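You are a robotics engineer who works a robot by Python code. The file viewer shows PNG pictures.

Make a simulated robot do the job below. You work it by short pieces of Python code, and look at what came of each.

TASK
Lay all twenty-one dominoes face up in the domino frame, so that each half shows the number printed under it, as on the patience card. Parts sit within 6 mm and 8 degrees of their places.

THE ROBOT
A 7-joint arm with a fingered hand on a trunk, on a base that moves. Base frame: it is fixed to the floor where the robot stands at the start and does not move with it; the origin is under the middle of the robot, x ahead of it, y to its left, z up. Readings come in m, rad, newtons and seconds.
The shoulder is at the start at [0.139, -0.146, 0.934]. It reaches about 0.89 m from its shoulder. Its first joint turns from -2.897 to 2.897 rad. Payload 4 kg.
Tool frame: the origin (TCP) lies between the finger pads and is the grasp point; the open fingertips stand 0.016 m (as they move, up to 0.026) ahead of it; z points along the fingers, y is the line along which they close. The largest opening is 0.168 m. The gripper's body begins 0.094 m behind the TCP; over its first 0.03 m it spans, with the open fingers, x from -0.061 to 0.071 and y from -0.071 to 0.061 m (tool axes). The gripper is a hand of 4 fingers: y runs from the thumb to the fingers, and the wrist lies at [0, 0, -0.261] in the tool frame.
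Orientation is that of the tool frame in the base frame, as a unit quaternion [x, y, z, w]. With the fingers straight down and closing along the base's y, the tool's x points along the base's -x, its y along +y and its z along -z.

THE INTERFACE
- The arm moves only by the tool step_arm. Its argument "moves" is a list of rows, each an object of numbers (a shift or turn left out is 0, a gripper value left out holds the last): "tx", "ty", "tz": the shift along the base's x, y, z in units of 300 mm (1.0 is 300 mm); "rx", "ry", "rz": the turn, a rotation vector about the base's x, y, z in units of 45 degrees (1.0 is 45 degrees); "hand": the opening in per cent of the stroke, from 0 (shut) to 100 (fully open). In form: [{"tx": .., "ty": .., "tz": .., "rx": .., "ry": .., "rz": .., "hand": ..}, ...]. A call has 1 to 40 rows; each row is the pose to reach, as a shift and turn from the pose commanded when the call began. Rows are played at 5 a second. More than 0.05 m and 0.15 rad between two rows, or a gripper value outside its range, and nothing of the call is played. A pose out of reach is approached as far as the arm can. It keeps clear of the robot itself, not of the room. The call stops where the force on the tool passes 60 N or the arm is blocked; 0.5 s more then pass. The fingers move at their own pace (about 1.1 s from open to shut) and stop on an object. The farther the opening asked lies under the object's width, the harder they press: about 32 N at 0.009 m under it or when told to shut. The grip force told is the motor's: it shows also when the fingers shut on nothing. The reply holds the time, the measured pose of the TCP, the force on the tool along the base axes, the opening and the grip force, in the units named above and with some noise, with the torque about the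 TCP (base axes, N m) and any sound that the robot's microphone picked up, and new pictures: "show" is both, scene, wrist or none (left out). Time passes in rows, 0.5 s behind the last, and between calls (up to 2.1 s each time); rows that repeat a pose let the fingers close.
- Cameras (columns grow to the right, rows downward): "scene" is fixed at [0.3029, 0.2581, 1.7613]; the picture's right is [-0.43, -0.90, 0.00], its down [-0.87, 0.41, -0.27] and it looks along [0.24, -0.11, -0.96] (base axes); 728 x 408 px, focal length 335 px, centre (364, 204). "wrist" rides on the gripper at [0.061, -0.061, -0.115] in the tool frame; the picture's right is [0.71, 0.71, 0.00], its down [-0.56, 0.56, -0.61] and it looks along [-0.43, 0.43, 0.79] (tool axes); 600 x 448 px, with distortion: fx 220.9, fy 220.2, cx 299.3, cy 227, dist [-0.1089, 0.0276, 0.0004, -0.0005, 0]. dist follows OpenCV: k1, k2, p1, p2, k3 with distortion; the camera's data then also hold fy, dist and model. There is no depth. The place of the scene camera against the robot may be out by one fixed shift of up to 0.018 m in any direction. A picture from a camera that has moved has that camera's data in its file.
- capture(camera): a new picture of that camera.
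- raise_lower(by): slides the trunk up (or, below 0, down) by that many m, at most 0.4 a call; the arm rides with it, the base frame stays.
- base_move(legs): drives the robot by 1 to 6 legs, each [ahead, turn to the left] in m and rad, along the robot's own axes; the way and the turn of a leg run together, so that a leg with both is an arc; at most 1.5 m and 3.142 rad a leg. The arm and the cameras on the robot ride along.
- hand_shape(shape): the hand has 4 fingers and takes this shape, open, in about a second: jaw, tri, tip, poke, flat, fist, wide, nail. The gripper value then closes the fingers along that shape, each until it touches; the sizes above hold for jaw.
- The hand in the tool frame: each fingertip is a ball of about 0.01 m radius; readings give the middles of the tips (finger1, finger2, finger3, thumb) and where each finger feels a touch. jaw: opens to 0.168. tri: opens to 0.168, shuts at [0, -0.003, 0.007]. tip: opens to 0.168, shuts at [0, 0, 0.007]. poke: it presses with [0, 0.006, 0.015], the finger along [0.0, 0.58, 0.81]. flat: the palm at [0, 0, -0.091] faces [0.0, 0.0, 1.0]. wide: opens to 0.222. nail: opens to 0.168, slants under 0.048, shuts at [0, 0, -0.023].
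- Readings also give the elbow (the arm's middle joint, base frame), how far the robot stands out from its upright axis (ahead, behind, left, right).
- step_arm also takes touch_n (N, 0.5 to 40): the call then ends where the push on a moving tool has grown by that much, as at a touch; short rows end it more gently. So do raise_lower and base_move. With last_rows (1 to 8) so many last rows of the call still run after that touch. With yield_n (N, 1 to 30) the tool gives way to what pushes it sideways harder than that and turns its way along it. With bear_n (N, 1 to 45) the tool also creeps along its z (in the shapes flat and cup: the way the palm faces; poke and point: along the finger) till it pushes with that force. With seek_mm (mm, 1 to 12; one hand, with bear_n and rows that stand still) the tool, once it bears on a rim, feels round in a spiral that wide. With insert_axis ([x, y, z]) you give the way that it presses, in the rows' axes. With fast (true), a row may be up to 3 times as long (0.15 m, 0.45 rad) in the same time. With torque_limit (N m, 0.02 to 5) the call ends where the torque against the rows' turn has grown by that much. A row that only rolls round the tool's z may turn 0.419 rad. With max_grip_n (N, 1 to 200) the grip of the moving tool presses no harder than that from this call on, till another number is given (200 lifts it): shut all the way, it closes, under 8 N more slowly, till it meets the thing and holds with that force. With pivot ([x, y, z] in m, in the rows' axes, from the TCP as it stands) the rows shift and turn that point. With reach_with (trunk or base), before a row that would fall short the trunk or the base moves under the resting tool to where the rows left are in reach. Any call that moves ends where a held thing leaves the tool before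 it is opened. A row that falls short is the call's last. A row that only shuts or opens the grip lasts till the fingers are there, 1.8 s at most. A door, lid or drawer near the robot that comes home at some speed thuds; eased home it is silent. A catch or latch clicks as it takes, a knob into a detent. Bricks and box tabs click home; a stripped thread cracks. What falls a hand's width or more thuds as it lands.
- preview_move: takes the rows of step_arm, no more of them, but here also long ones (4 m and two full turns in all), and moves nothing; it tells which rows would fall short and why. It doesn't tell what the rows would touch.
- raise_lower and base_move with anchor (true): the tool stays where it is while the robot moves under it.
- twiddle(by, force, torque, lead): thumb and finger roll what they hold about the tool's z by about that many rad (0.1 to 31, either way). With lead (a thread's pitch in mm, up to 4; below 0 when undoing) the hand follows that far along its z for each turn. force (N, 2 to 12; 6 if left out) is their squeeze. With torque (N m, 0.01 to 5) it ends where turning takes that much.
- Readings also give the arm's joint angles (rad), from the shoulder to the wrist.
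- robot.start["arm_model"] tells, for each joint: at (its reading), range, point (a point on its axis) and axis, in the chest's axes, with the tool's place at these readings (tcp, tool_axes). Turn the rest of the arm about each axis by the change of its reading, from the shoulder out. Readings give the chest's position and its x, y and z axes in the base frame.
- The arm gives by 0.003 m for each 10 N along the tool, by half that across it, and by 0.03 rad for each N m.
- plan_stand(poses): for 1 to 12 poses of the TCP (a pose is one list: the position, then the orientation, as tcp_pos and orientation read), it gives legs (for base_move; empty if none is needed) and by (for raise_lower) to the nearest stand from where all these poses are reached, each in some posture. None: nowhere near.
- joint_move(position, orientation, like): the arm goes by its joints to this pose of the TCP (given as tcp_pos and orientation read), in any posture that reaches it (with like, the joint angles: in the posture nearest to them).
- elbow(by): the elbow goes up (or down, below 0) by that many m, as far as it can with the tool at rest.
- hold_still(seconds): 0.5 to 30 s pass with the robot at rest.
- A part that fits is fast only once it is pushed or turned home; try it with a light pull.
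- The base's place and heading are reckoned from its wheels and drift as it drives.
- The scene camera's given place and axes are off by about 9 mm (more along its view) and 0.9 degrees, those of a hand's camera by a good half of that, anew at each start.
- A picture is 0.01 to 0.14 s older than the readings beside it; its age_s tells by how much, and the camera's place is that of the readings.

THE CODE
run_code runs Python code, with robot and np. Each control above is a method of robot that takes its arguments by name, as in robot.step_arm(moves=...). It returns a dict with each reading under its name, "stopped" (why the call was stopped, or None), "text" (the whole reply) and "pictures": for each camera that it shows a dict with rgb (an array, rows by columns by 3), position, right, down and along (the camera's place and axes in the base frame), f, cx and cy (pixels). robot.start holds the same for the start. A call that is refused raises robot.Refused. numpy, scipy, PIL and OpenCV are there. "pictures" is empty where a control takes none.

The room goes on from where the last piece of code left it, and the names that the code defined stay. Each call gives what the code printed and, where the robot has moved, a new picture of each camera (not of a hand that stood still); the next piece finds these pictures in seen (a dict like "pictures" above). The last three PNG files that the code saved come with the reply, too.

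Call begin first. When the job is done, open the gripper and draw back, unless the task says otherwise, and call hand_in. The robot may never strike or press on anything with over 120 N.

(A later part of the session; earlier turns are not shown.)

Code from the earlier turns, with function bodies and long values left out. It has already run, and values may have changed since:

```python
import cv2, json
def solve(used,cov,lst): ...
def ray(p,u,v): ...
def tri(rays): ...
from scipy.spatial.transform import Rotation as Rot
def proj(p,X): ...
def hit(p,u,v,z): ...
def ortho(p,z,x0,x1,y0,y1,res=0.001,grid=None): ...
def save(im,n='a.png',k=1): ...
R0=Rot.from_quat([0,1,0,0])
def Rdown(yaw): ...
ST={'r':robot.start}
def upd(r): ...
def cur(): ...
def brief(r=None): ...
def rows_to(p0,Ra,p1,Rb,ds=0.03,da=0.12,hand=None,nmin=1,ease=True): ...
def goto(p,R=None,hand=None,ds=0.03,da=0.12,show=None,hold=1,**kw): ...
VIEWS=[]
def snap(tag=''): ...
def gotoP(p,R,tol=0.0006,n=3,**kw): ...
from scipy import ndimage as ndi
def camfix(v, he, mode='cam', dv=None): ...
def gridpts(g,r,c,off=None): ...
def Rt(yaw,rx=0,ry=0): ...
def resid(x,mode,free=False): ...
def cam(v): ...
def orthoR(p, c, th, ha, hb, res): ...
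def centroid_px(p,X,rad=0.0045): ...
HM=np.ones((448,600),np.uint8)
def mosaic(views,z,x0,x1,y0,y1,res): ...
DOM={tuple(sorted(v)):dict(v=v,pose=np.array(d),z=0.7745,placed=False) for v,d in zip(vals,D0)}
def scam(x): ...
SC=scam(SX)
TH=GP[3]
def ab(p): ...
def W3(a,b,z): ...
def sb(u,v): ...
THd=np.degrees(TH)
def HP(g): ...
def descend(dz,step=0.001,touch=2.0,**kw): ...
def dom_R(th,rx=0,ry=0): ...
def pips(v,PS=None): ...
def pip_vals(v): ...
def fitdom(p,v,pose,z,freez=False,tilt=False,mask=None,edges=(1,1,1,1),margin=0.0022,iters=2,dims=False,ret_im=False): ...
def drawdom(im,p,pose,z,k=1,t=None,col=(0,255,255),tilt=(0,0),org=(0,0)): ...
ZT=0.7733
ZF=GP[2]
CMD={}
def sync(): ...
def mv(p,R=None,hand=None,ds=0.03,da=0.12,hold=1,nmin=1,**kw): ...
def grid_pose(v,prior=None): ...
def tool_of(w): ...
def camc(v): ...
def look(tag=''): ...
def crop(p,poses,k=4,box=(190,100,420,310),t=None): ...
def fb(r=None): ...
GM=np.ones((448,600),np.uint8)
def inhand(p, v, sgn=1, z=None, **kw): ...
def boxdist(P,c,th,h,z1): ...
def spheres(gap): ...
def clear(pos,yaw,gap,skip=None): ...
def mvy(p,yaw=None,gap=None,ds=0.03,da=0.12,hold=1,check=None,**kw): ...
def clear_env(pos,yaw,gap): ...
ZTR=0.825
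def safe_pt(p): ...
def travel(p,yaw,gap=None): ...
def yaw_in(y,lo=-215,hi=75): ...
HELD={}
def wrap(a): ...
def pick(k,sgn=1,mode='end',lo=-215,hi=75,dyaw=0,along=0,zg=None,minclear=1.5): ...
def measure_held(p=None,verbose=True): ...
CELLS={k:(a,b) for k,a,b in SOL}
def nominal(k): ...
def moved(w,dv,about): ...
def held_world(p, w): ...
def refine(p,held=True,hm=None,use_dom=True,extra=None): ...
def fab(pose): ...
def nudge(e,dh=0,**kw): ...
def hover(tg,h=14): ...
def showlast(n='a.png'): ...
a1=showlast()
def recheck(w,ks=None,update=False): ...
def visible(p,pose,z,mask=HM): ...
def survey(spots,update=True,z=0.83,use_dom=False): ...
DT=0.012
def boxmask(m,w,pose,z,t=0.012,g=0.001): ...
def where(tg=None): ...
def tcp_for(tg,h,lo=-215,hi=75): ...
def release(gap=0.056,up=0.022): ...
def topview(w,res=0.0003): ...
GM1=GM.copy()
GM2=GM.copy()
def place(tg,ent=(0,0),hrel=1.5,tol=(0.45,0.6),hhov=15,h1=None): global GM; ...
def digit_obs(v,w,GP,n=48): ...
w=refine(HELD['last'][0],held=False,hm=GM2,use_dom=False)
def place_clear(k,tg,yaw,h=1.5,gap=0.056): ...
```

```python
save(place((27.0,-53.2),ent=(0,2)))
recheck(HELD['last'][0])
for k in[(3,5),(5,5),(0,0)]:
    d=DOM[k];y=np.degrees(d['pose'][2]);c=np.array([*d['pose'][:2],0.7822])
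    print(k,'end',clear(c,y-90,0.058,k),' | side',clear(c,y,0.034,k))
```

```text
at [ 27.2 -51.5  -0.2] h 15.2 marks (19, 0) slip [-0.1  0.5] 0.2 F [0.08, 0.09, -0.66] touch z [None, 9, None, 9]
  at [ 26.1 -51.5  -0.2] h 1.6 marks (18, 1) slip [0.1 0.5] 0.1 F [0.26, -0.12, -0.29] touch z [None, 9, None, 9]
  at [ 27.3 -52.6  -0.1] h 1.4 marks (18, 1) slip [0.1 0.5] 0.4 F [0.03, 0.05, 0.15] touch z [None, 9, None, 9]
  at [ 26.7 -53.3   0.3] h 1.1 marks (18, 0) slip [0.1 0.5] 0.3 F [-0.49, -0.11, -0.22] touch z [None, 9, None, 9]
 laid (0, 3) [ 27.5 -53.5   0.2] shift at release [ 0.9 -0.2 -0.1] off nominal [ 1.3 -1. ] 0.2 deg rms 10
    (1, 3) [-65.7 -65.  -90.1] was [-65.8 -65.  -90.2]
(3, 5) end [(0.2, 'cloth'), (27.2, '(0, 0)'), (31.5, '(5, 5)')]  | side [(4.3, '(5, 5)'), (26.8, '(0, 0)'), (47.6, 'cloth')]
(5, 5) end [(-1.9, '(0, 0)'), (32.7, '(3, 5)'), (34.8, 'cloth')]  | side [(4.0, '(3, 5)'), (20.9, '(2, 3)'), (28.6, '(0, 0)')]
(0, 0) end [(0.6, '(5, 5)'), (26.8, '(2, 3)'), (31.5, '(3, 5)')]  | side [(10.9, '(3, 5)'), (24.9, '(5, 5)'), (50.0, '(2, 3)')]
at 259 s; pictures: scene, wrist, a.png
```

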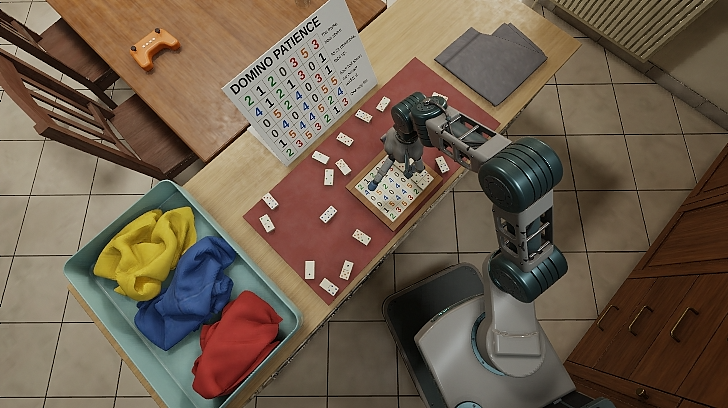

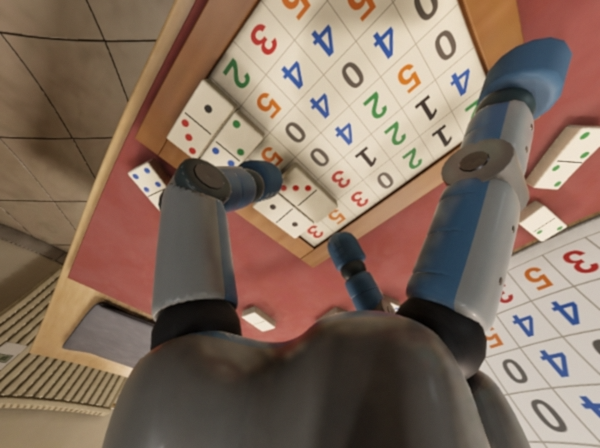

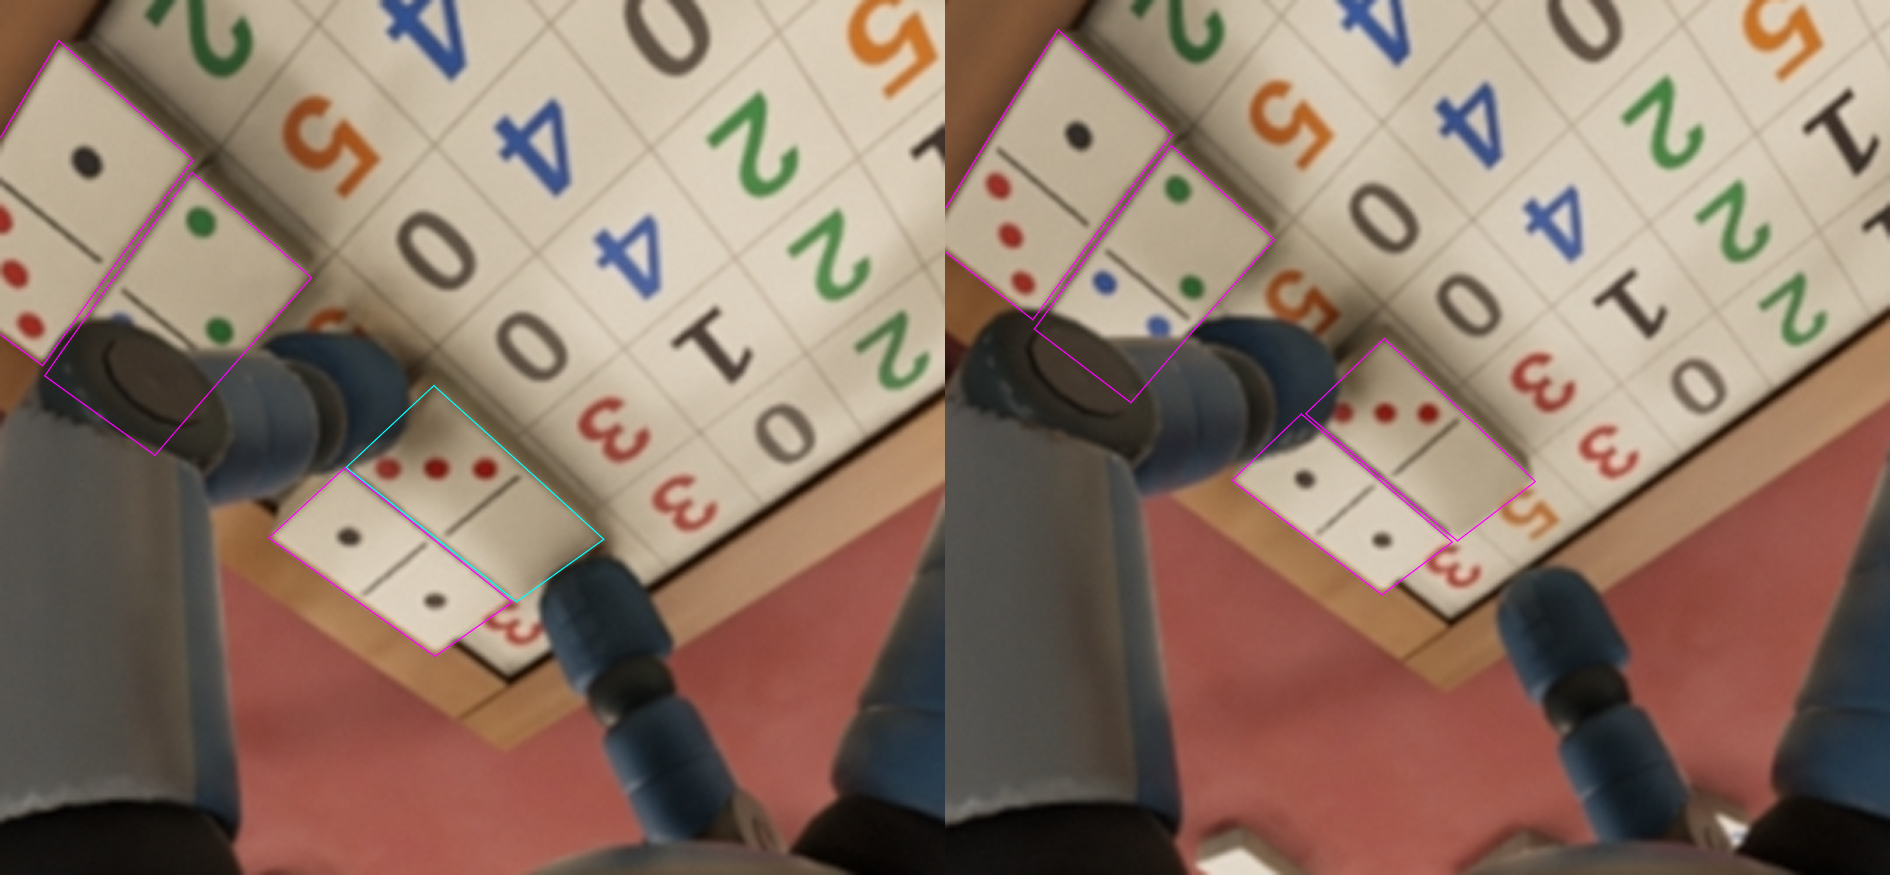

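```python
def stage(a,b,threl,lo=-215,hi=75):
    k=HELD['k'];d=DOM[k]
    y=yaw_in(threl+THd-np.degrees(HELD['ang']),lo,hi);c=W3(a,b,ZT+0.0008)-Rdown(y).apply(HELD['X'])
    gap=0.057 if HELD['mode']=='end' else 0.033
    cl=clear(c,y,gap,k);assert cl[0][0]>2.5,cl
    travel(c,y);mvy(c+[0,0,0.006],ds=0.008,hold=0);r=mvy(c,ds=0.002,hold=2,touch_n=2)
    mvy(CMD['p'],gap=gap,hold=3);mvy(c+[0,0,0.022],ds=0.005,hold=2)
    pose=np.array([*W3(a,b,0)[:2],wrap(np.radians(threl)+TH)])
    p=look();f=fitdom(p,d['v'],pose,ZT,mask=GM1 if HELD['mode']=='end' else GM2,iters=3)
    print(' staged',k,fab(f['pose']).round(1),'touch',r['stopped'] is not None,'clear',cl[0]);d['pose']=f['pose'];d['z']=ZT;HELD['k']=None
    return crop(p,[f],3)
pick((0,0),sgn=1,mode='side');a0=crop(HELD['view'][0],[HELD['view'][1]],3)
a1=stage(-0.045,-0.255,0)
save(np.hstack([a0,a1]))
```

```text
Traceback (most recent call last):
  File "code39", line 13, in <module>
    pick((0,0),sgn=1,mode='side');a0=crop(HELD['view'][0],[HELD['view'][1]],3)
    ~~~~^^^^^^^^^^^^^^^^^^^^^^^^^
  File "code27", line 51, in pick
    travel(c,y,gap);mvy([*c[:2],zg+0.02],hold=2)
    ~~~~~~^^^^^^^^^
  File "code27", line 37, in travel
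    return mvy(p,yaw,gap)
  File "code27", line 19, in mvy
    if np.linalg.norm(q-p)>0.005 or (Rq*CMD['R'].inv()).magnitude()>0.03: raise RuntimeError('off pose '+r['text'])
                                                                          ^^^^^^^^^^^^^^^^^^^^^^^^^^^^^^^^^^^^^^^^^
RuntimeError: off pose clock: 262.2
tcp_pos: [0.7625, -0.1292, 0.8251]
orientation: [-0.013, 1.0, -0.001, -0.002]
ft_force: [0.1, -0.1, 0.4]
ft_torque: [-0.05, 0.03, 0.0]
finger_gap: 0.0355
grip_force: 0.0
shape: tip
fingertips: [[0.124, 0.0003, -0.0133], [-0.0004, 0.0263, 0.0066], [-0.1238, 0.0004, -0.0132], [-0.0002, -0.0263, 0.0064]]
joint angles: [0.171, 0.0, 1.278, 0.318, 0.08, 1.55, -1.85]
elbow: [0.4815, -0.0727, 1.0577]
out of reach, approached as far as the arm can: row 12 (row 12: the arm can't take that pose from this posture; short by 0.02 m and 0.105 rad)
joints allow a turn about the tool's z of: [4.887, -1.396]
trunk travel left (down, up): [-0.497, 0.093]
robot x, y, heading: [0.003, -0.0021, -0.002]
stands out: [0.9, 0.255, 0.267, 0.267]
chest position: [-0.0002, -0.0012, 1.0154]
chest axes: [[1.0, 0.0, -0.0002], [0.0, 1.0, -0.0001], [0.0002, 0.0001, 1.0]]
at 262 s; pictures: scene, wrist
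```

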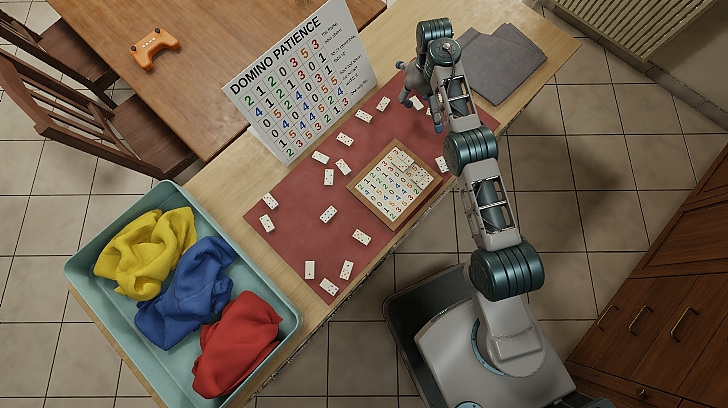

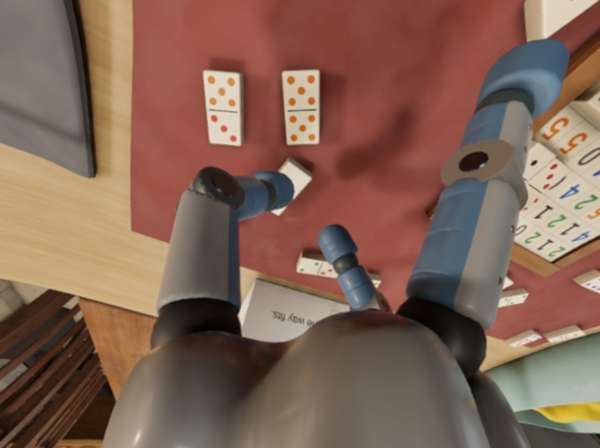

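```python
def resync():
    sync();CMD['yaw']=yaw_in((CMD['R']*R0.inv()).as_euler('xyz',degrees=True)[2],-250,110)
resync();CMD['gap']=0.034
mvy(W3(0.0,-0.05,0.90),-24);brief()
poses=[]
for k in[(2,3),(4,5),(3,5),(3,4),(1,2),(0,4),(0,2)]:
    for z in(0.782,0.83)[:1 if k in[(0,4),(0,2)] else 2]:
        poses.append([*map(float,DOM[k]['pose'][:2]),z,*map(float,Rdown(-50).as_quat())])
print(robot.plan_stand(poses=poses))
print(ST['r']['text'])
r=robot.capture(camera='scene');sc=r['pictures']['scene']
save(sc['rgb'][170:408,300:600],k=4)
```

```text
t265 [ 0.5809 -0.001   0.8999] rpy [  0.2  -0.5 -23.9] F [-0.5, -0.3, 0.3] gap 0.0355 grip 0.0 stop None
{'stopped': None, 'text': 'legs: [[0.0, -0.464], [0.1677, 0.0], [0.0, 0.726]]\nby: 0.0', 'legs': [[0.0, -0.464], [0.1677, 0.0], [0.0, 0.726]], 'by': 0.0, 'pictures': {}}
clock: 264.6
tcp_pos: [0.5809, -0.001, 0.8999]
orientation: [0.207, 0.978, 0.001, 0.005]
ft_force: [-0.5, -0.3, 0.3]
ft_torque: [0.0, 0.0, 0.02]
finger_gap: 0.0355
grip_force: 0.0
shape: tip
fingertips: [[0.124, 0.0003, -0.0133], [-0.0004, 0.0263, 0.0066], [-0.1238, 0.0004, -0.0132], [-0.0002, -0.0263, 0.0064]]
joint angles: [-0.18, 0.264, 0.194, 1.864, 0.0, 1.075, -1.239]
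elbow: [0.3076, 0.022, 1.262]
joints allow a turn about the tool's z of: [4.363, -1.92]
trunk travel left (down, up): [-0.497, 0.093]
robot x, y, heading: [0.003, -0.0021, -0.002]
stands out: [0.709, 0.255, 0.267, 0.267]
chest position: [-0.0006, 0.0006, 1.0124]
chest axes: [[1.0, 0.0, 0.0], [0.0, 1.0, 0.0002], [0.0, -0.0002, 1.0]]
at 265 s; pictures: scene, wrist, a.png
```

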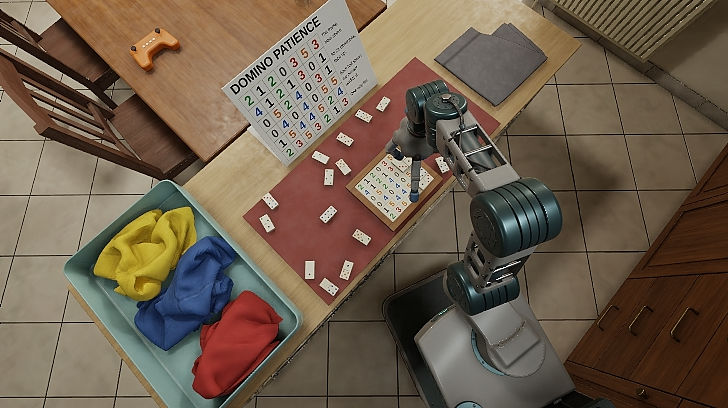

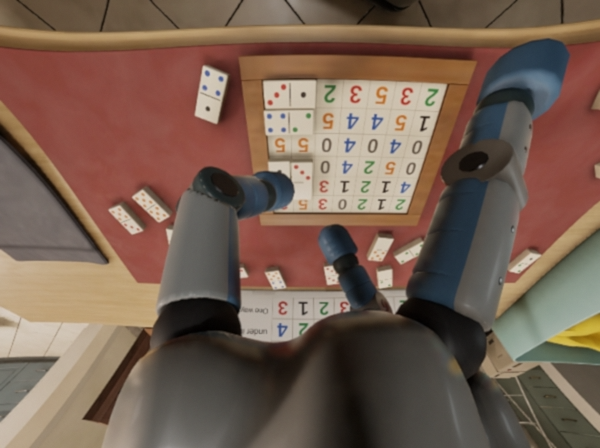

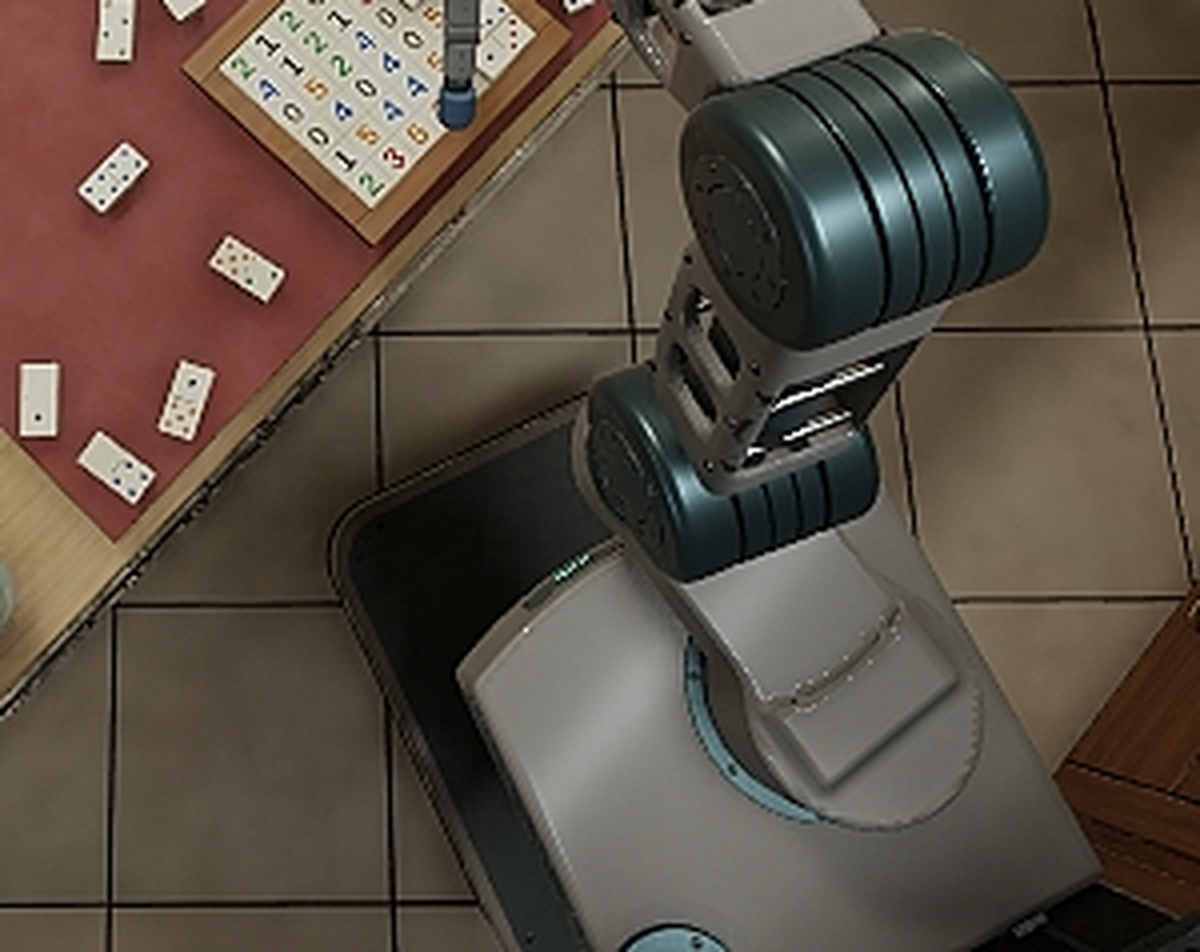

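```python
for u in[(564,363),(600,312),(660,235),(600,400)]: print(u,hit(SC,*u,0.0).round(3))
for u in[(300,347),(370,272),(420,222),(450,193)]: print(u,ab(hit(SC,*u,0.0)).round(3),ab(hit(SC,*u,0.76)).round(3))
for z in(0.2,0.3): print([hit(SC,300+u/4,170+v/4,z).round(3) for u,v in[(328,545),(355,497),(580,390),(490,940)]],ab(hit(SC,300+335/4,170+515/4,z)))
save(ortho(SC,0.0,-0.6,0.7,-0.9,0.6,0.0015,0.1))
```

```text
(564, 363) [-0.374 -0.46  -0.   ]
(600, 312) [-0.254 -0.75   0.   ]
(660, 235) [-0.068 -1.257  0.   ]
(600, 400) [-0.574 -0.522  0.   ]
(300, 347) [-0.104  0.688] [-0.133  0.517]
(370, 272) [-0.102  0.198] [-0.132  0.241]
(420, 222) [-0.113 -0.173] [-0.138  0.033]
(450, 193) [-0.123 -0.406] [-0.144 -0.098]
[array([0.228, 0.216, 0.2  ]), array([0.262, 0.167, 0.2  ]), array([ 0.26 , -0.114,  0.2  ]), array([-0.188,  0.233,  0.2  ])] [-0.23312258  0.2510019 ]
[array([0.233, 0.219, 0.3  ]), array([0.264, 0.173, 0.3  ]), array([ 0.262, -0.09 ,  0.3  ]), array([-0.156,  0.235,  0.3  ])] [-0.22904116  0.25402156]
at 265 s; pictures: a.png
```

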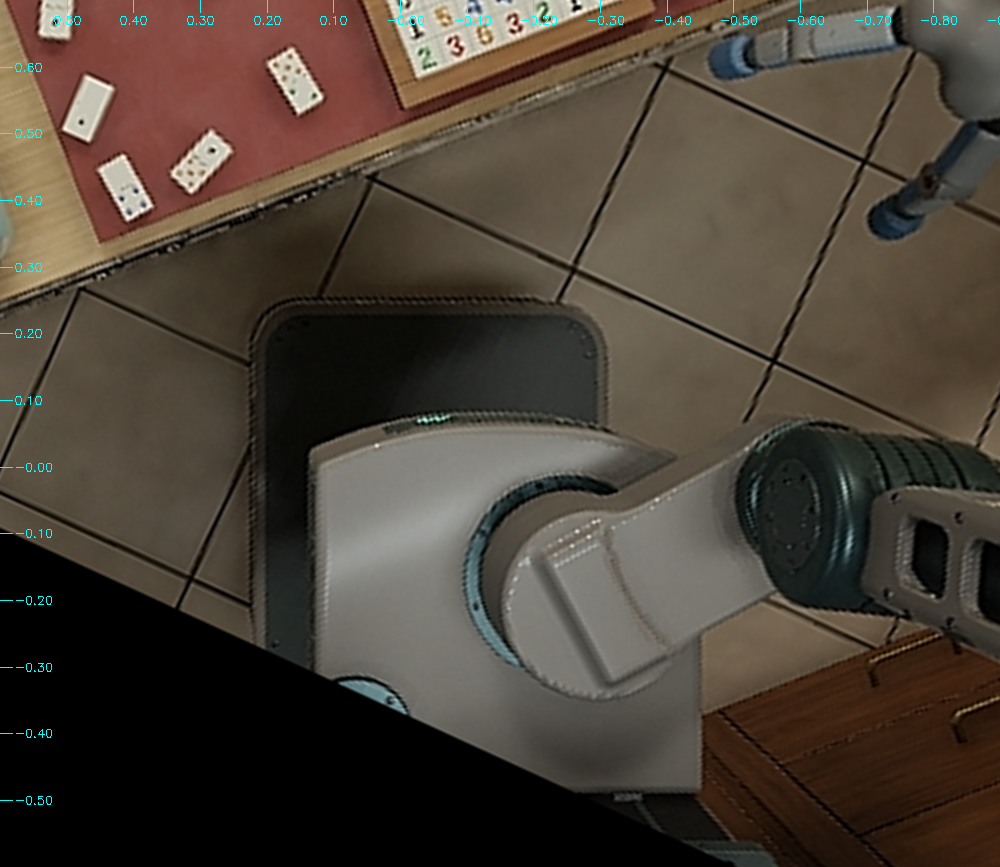

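```python
r=upd(robot.raise_lower(by=0.06));brief()
r=upd(robot.base_move(legs=[[0,0.37],[0.085,0]]));print(r['text'])
```

```text
t266 [ 5.793e-01 -2.000e-04  9.589e-01] rpy [  0.1  -0.4 -23.8] F [-0.7, 0.6, -0.4] gap 0.0355 grip 0.0 stop None
clock: 268.5
tcp_pos: [0.6209, 0.2376, 0.9603]
orientation: [0.024, 1.0, 0.0, 0.002]
ft_force: [-0.8, 0.9, 0.3]
ft_torque: [0.0, -0.02, 0.0]
finger_gap: 0.0355
grip_force: 0.1
shape: tip
fingertips: [[0.124, 0.0003, -0.0133], [-0.0004, 0.0263, 0.0066], [-0.1238, 0.0004, -0.0132], [-0.0002, -0.0263, 0.0064]]
joint angles: [-0.182, 0.267, 0.201, 1.855, 0.0, 1.08, -1.243]
elbow: [0.3605, 0.1611, 1.3233]
trunk travel left (down, up): [-0.558, 0.032]
robot x, y, heading: [0.0787, 0.0331, 0.362]
stands out: [0.71, 0.255, 0.267, 0.267]
chest position: [0.0785, 0.0319, 1.0732]
chest axes: [[0.9336, 0.3584, 0.0002], [-0.3584, 0.9336, -0.0001], [-0.0002, 0.0, 1.0]]
at 269 s; pictures: scene, wrist
```

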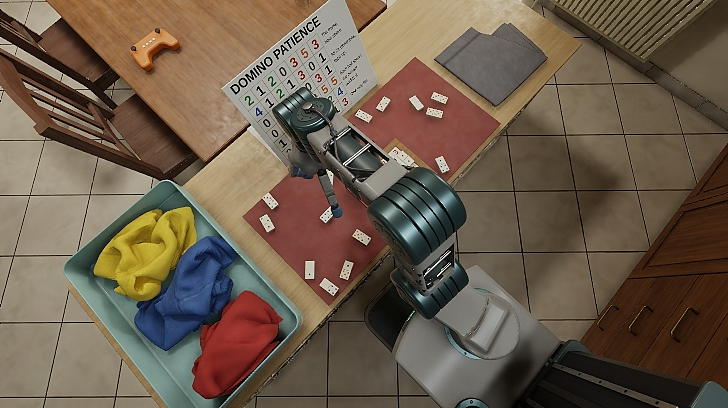

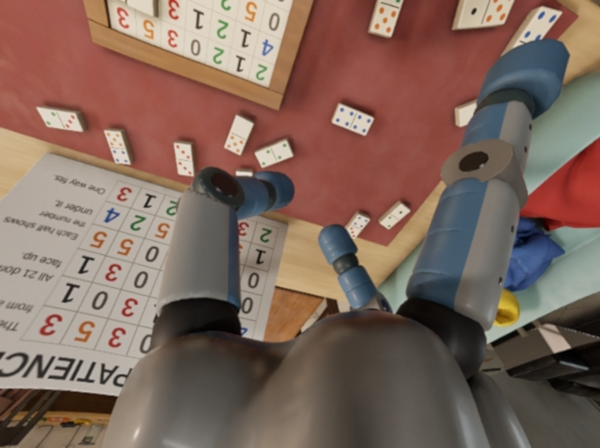

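```python
resync();RV=[]
mvy(W3(0,0,0.90),-24,0.168)
for a,b,z,y in[(0,0,.85,-24),(0.03,0.04,.84,-70),(-0.02,0.08,.85,-114),(0.02,0,.84,-160),(-0.04,0.0,.85,-200),(0.0,0.03,.83,-114),(-0.05,0.0,.85,-24),(0.05,0.0,.85,-24),(0,-0.03,.84,20),(0,-0.08,.85,66),(0,0.0,.83,66),(0,0.0,.83,0)]:
    mvy(W3(a,b,z),y,hold=2);RV.append(look())
dp=np.array([v['tcp']-v['cmdp'] for v in RV]);dr=np.array([(Rot.from_quat(v['q'])*Rot.from_quat(v['cmdq']).inv()).as_rotvec() for v in RV])
print((dp*1000).mean(0).round(2),(dp*1000).std(0).round(2),np.degrees(dr).mean(0).round(2),np.degrees(dr).std(0).round(2))
print(ST['r']['joint angles'])
save(np.hstack([topview(RV[i],0.0004) for i in(0,2,4)]))
```

```text
[0. 0. 0.] [0. 0. 0.] [0. 0. 0.] [0. 0. 0.]
[0.035, 0.557, 0.251, 2.354, -0.003, 0.538, -1.792]
at 294 s; pictures: scene, wrist, a.png
```

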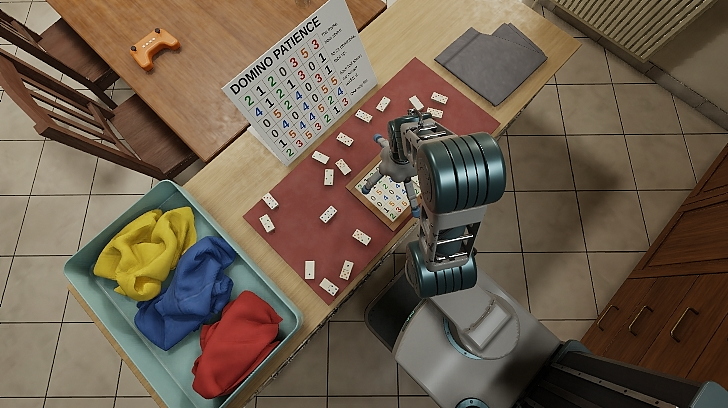

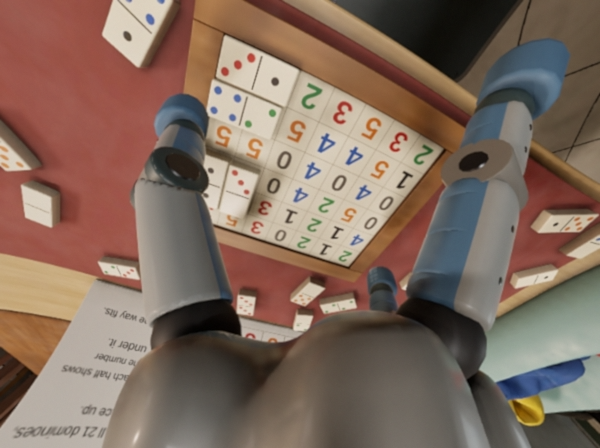

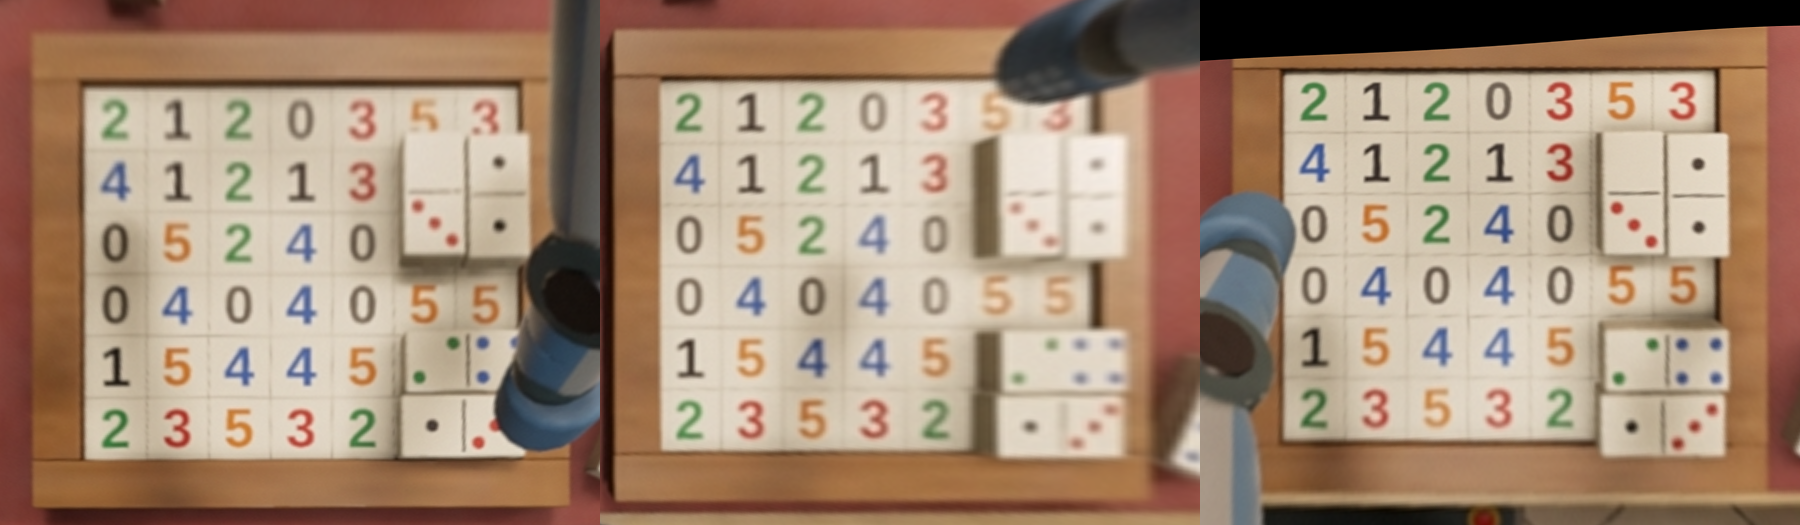

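```python
raw=VIEWS[-12:]
dp=np.array([v['tcp']-v['cmdp'] for v in raw]);dr=np.array([(Rot.from_quat(v['q'])*Rot.from_quat(v['cmdq']).inv()).as_rotvec() for v in raw])
print((dp*1000).mean(0).round(2),(dp*1000).std(0).round(2));print(np.degrees(dr).round(2))
# the sync error in orientation is fixed in the tool frame
drt=np.array([(Rot.from_quat(v['cmdq']).inv()*Rot.from_quat(v['q'])).as_rotvec() for v in raw]);print('tool',np.degrees(drt).mean(0).round(2),np.degrees(drt).std(0).round(2))
E=[]
for v in raw:
    w=refine(cam(v),held=False,hm=HM,use_dom=False);w=refine(w,held=False,hm=HM,use_dom=False);w=refine(w,held=False,hm=HM,use_dom=False);p,R=tool_of(w)
    E.append(np.r_[(p-v['cmdp'])*1000,np.degrees((R*Rot.from_quat(v['cmdq']).inv()).as_rotvec())]);print(w['nd'],E[-1].round(2))
print(np.mean(E,0).round(2),np.std(E,0).round(2))
```

```text
[ 0.01 -0.1   0.07] [0.91 0.58 0.59]
[[ 0.14  0.09 -0.13]
 [-0.13 -0.19 -0.05]
 [ 0.16 -0.03  0.01]
 [ 0.07  0.25 -0.3 ]
 [-0.15 -0.21 -0.15]
 [ 0.06 -0.1   0.17]
 [ 0.09 -0.14 -0.01]
 [-0.11  0.02 -0.24]
 [ 0.    0.    0.39]
 [-0.12  0.19  0.08]
 [-0.22  0.13 -0.08]
 [ 0.23  0.11  0.  ]]
tool [-0.05  0.06  0.03] [0.1  0.15 0.18]
(30, 0) [-1.12  0.34 -0.5   0.06 -0.05 -0.08]
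(25, 0) [-0.47  0.26  0.59  0.   -0.03  0.06]
(32, 0) [-0.38  0.88  0.64  0.29 -0.21  0.04]
(28, 0) [-0.61  0.24  1.02  0.23  0.28 -0.3 ]
(31, 0) [ 0.08  0.26  0.98  0.05 -0.03 -0.12]
(31, 0) [ 0.01  0.88  0.62  0.06 -0.13  0.16]
(30, 0) [-0.04 -0.1  -0.08  0.21 -0.23  0.16]
(30, 0) [-0.42 -0.05  0.83  0.08 -0.07 -0.13]
(30, 0) [-0.47 -0.12  0.33  0.13 -0.15  0.26]
(26, 0) [ 0.02 -0.24  0.58 -0.11 -0.04 -0.02]
(30, 0) [-0.43  0.3   1.38 -0.2  -0.03 -0.06]
(30, 0) [ 0.   -0.32 -0.05  0.17 -0.25 -0.05]
[-0.32  0.2   0.53  0.08 -0.08 -0.01] [0.34 0.37 0.51 0.13 0.13 0.15]
at 294 s; pictures: none, as the robot has not moved
```

```python
CMD['p']=CMD['p']+np.array([-0.3,0.2,0.45])/1000
def prev(p,yaw):
    rows=rows_to(CMD['p'],CMD['R'],np.array([p[0],p[1],ZTR]),Rdown(yaw),0.05,0.15)
    d=(np.array(p)-CMD['p'])/0.3;last=dict(rows[-1]);last.update(tx=float(d[0]),ty=float(d[1]),tz=float(d[2]))
    return robot.preview_move(moves=rows+[last])['text'].replace('\n',' | ')
for k,d in DOM.items():
    if not d['placed']: print(k,prev([*d['pose'][:2],0.782],-40)[:200])
for a,b,y in[(-.066,.066,21),(-.053,0.027,-69),(-0.066,0.066,-158),(0.066,0.066,21)]: print(a,b,prev(W3(a,b,0.793),y)[:200])
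```

```text
(2, 3) every row is in reach | fingertips at the last pose, as now bent (base frame): [[0.725, 0.038, 0.795], [0.88, 0.029, 0.775], [0.915, -0.122, 0.795], [0.761, -0.113, 0.775]]
(4, 5) every row is in reach | fingertips at the last pose, as now bent (base frame): [[0.713, 0.113, 0.795], [0.867, 0.105, 0.775], [0.903, -0.046, 0.795], [0.748, -0.038, 0.775]]
(0, 0) every row is in reach | fingertips at the last pose, as now bent (base frame): [[0.684, -0.061, 0.795], [0.839, -0.07, 0.775], [0.874, -0.221, 0.795], [0.719, -0.212, 0.775]]
(3, 5) every row is in reach | fingertips at the last pose, as now bent (base frame): [[0.668, -0.137, 0.795], [0.823, -0.145, 0.775], [0.858, -0.296, 0.795], [0.703, -0.288, 0.775]]
(3, 3) every row is in reach | fingertips at the last pose, as now bent (base frame): [[0.664, 0.201, 0.795], [0.818, 0.192, 0.775], [0.853, 0.041, 0.795], [0.699, 0.05, 0.775]]
(0, 2) every row is in reach | fingertips at the last pose, as now bent (base frame): [[0.64, 0.295, 0.795], [0.795, 0.286, 0.775], [0.83, 0.135, 0.795], [0.675, 0.144, 0.775]]
(5, 5) every row is in reach | fingertips at the last pose, as now bent (base frame): [[0.627, -0.097, 0.795], [0.782, -0.106, 0.775], [0.817, -0.257, 0.795], [0.662, -0.248, 0.775]]
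(0, 5) every row is in reach | fingertips at the last pose, as now bent (base frame): [[0.581, 0.244, 0.795], [0.736, 0.236, 0.775], [0.771, 0.085, 0.795], [0.616, 0.093, 0.775]]
(3, 4) every row is in reach | fingertips at the last pose, as now bent (base frame): [[0.573, 0.487, 0.795], [0.728, 0.478, 0.775], [0.763, 0.327, 0.795], [0.608, 0.336, 0.775]]
(2, 2) every row is in reach | fingertips at the last pose, as now bent (base frame): [[0.57, 0.297, 0.795], [0.724, 0.289, 0.775], [0.759, 0.138, 0.795], [0.605, 0.146, 0.775]]
(1, 2) every row is in reach | fingertips at the last pose, as now bent (base frame): [[0.513, 0.519, 0.795], [0.668, 0.51, 0.775], [0.703, 0.359, 0.795], [0.548, 0.368, 0.775]]
(1, 4) every row is in reach | fingertips at the last pose, as now bent (base frame): [[0.46, -0.035, 0.795], [0.615, -0.044, 0.775], [0.65, -0.195, 0.795], [0.496, -0.186, 0.775]]
(4, 4) every row is in reach | fingertips at the last pose, as now bent (base frame): [[0.463, 0.345, 0.795], [0.617, 0.336, 0.775], [0.653, 0.185, 0.795], [0.498, 0.194, 0.775]]
(2, 5) every row is in reach | fingertips at the last pose, as now bent (base frame): [[0.359, 0.284, 0.795], [0.514, 0.275, 0.775], [0.549, 0.124, 0.795], [0.394, 0.133, 0.775]]
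(0, 1) every row is in reach | fingertips at the last pose, as now bent (base frame): [[0.337, 0.456, 0.795], [0.491, 0.448, 0.775], [0.526, 0.297, 0.795], [0.372, 0.305, 0.775]]
(1, 5) every row is in reach | fingertips at the last pose, as now bent (base frame): [[0.292, 0.362, 0.795], [0.447, 0.354, 0.775], [0.482, 0.203, 0.795], [0.327, 0.211, 0.775]]
(0, 4) every row is in reach | fingertips at the last pose, as now bent (base frame): [[0.271, 0.425, 0.795], [0.426, 0.416, 0.775], [0.461, 0.265, 0.795], [0.306, 0.274, 0.775]]
-0.066 0.066 every row is in reach | fingertips at the last pose, as now bent (base frame): [[0.361, 0.039, 0.806], [0.444, 0.17, 0.786], [0.593, 0.127, 0.806], [0.511, -0.004, 0.786]]
-0.053 0.027 every row is in reach | fingertips at the last pose, as now bent (base frame): [[0.459, 0.167, 0.806], [0.59, 0.085, 0.786], [0.548, -0.064, 0.806], [0.417, 0.018, 0.786]]
-0.066 0.066 every row is in reach | fingertips at the last pose, as now bent (base frame): [[0.592, 0.13, 0.806], [0.512, -0.003, 0.786], [0.362, 0.037, 0.806], [0.442, 0.169, 0.786]]
0.066 0.066 every row is in reach | fingertips at the last pose, as now bent (base frame): [[0.485, 0.086, 0.806], [0.567, 0.218, 0.786], [0.716, 0.175, 0.806], [0.634, 0.044, 0.786]]
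at 294 s; pictures: scene, wrist
```

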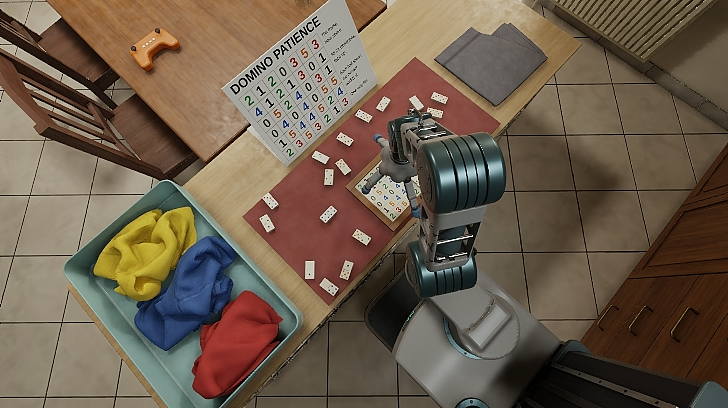

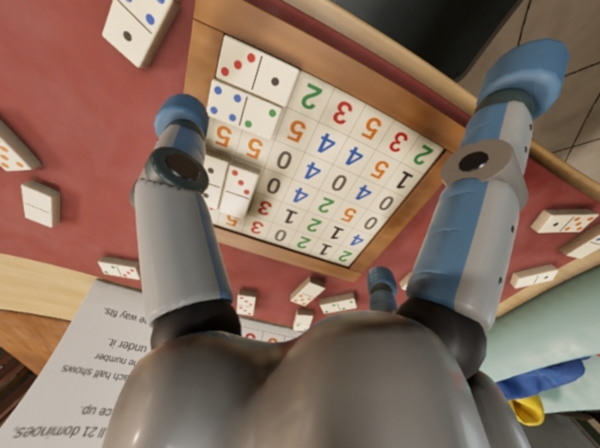

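```python
def mvy(p,yaw=None,gap=None,ds=0.03,da=0.12,hold=1,check=None,**kw):
    p=np.array(p,float);yaw=CMD['yaw'] if yaw is None else yaw
    p0=CMD['p'].copy();y0=CMD['yaw'];n=max(1,int(np.ceil(abs(yaw-y0)/150)))
    big=np.linalg.norm(p-p0)>0.025 or abs(yaw-y0)>5
    if big:
        for t in np.linspace(0,1,25):
            c=[x for x in clear_env(p0+(p-p0)*t,y0+(yaw-y0)*t,max(gap or 0,CMD['gap'],0.035)) if x[0]<3]
            assert not c,('path',t,c)
    for i in range(1,n+1):
        y=y0+(yaw-y0)*i/n
        if big:
            tx=robot.preview_move(moves=rows_to(CMD['p'],CMD['R'],p0+(p-p0)*i/n,Rdown(y),ds,da))['text']
            assert tx.startswith('every row'),tx
        r=mv(p0+(p-p0)*i/n,Rdown(y),hand=None if gap is None else HP(gap),ds=ds,da=da,hold=hold if i==n else 0,**kw)
        CMD['yaw']=y
        if gap is not None: CMD['gap']=gap
        if r['stopped']:
            if 'touch_n' in kw: return r
            raise RuntimeError(r['stopped'])
    q,Rq=cur()
    if np.linalg.norm(q-p)>0.005 or (Rq*CMD['R'].inv()).magnitude()>0.03: raise RuntimeError('off pose '+r['text'])
    return r
mvy(CMD['p'],gap=0.034,hold=4)
GM=GM2
pick((0,0),sgn=1,mode='side');a0=crop(HELD['view'][0],[HELD['view'][1]],3);print(ST['r']['joint angles'])
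a1=stage(-0.045,-0.255,-10);GM=GM1
save(np.hstack([a0,a1]))
```

```text
(0, 0) seen off by [-0.1  0.5  0.3] rms 8 clear [(10.5, '(3, 5)'), (25.0, '(5, 5)')]
 held gap 0.0206 side z -0.0102 -0.0089 touch at grip [None, [-0.0009, 0.0141, 0.007], None, [0.0004, -0.0106, 0.0072]]
 in hand [ 0.   -0.77  8.9 ] ang -0.4 rms 17 | free dz 2.3 tilt [1.1 2.4]
[0.483, 0.23, 1.035, 1.066, -0.002, 1.038, -2.061]
 staged (0, 0) [ -45.5 -252.8   -9.4] touch False clear (5.7, '(5, 5)')
at 316 s; pictures: scene, wrist, a.png
```

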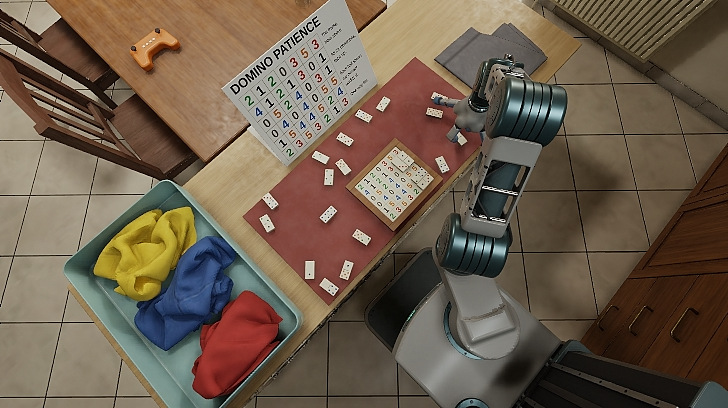

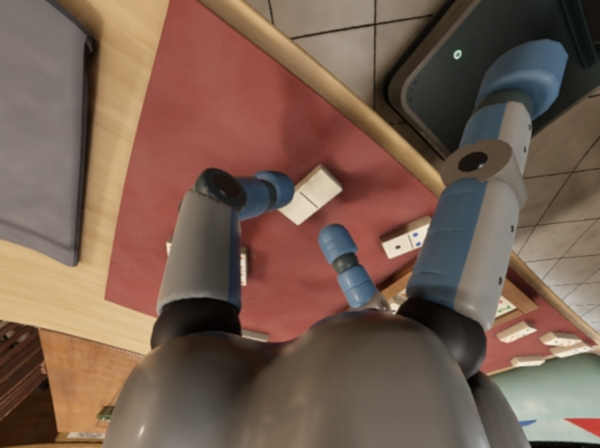

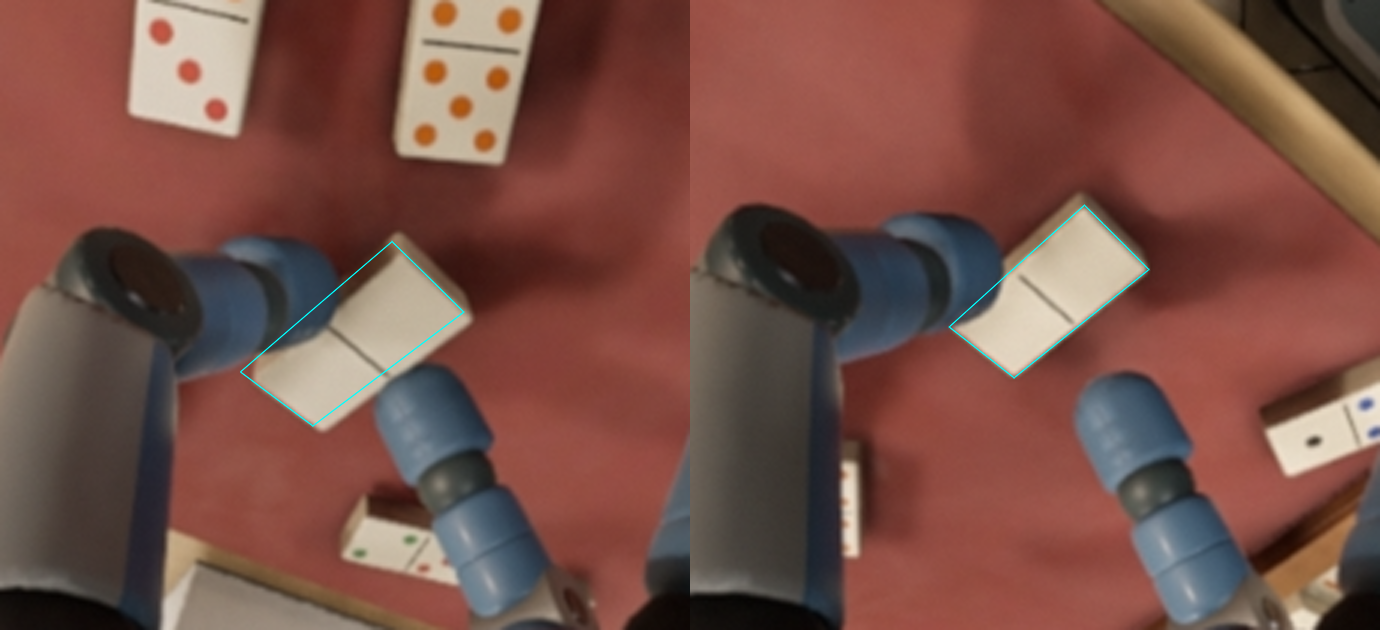

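```python
CELLS[(5,5)]=CELLS[(5,5)][::-1]
pick((5,5),sgn=1)
save(place((-12.6,-66.3),ent=(0,1.5)))
recheck(HELD['last'][0])
```

```text
(5, 5) seen off by [-0.2 -0.4 -0.1] rms 17 clear [(32.9, '(3, 5)'), (34.6, 'cloth')]
 held gap 0.0483 side z -0.0101 -0.0073 touch at grip [None, [-0.0002, 0.025, 0.0078], None, [0.0005, -0.0251, 0.0078]]
 in hand [0.66 1.44 8.9 ] ang 90.4 rms 17 | free dz 0.7 tilt [ 2.2 -0.5]
  at [-12.5 -64.2 -90. ] h 15.2 marks (18, 2) slip [ 0.1 -0.6] -0.2 F [0.31, -0.19, -0.31] touch z [None, 10, None, 8]
  at [-12.4 -64.4 -90. ] h 1.3 marks (18, 3) slip [ 0.2 -0.6] -0.2 F [0.23, -0.33, -0.39] touch z [None, 9, None, 8]
  at [-12.4 -65.9 -90. ] h 1.1 marks (18, 3) slip [ 0.2 -0.6] -0.2 F [-0.01, -0.07, -0.62] touch z [None, 9, None, 8]
 laid (5, 5) [-12.4 -65.5 -90.7] shift at release [ 0.   0.4 -0.8] off nominal [0.7 0. ] -0.7 deg rms 11
    (0, 3) [ 27.6 -53.4   0.7] was [ 27.5 -53.5   0.2]
    (1, 1) [ 26.7 -79.5   0.4] was [ 26.9 -79.4  -0.2]
at 338 s; pictures: scene, wrist, a.png
```

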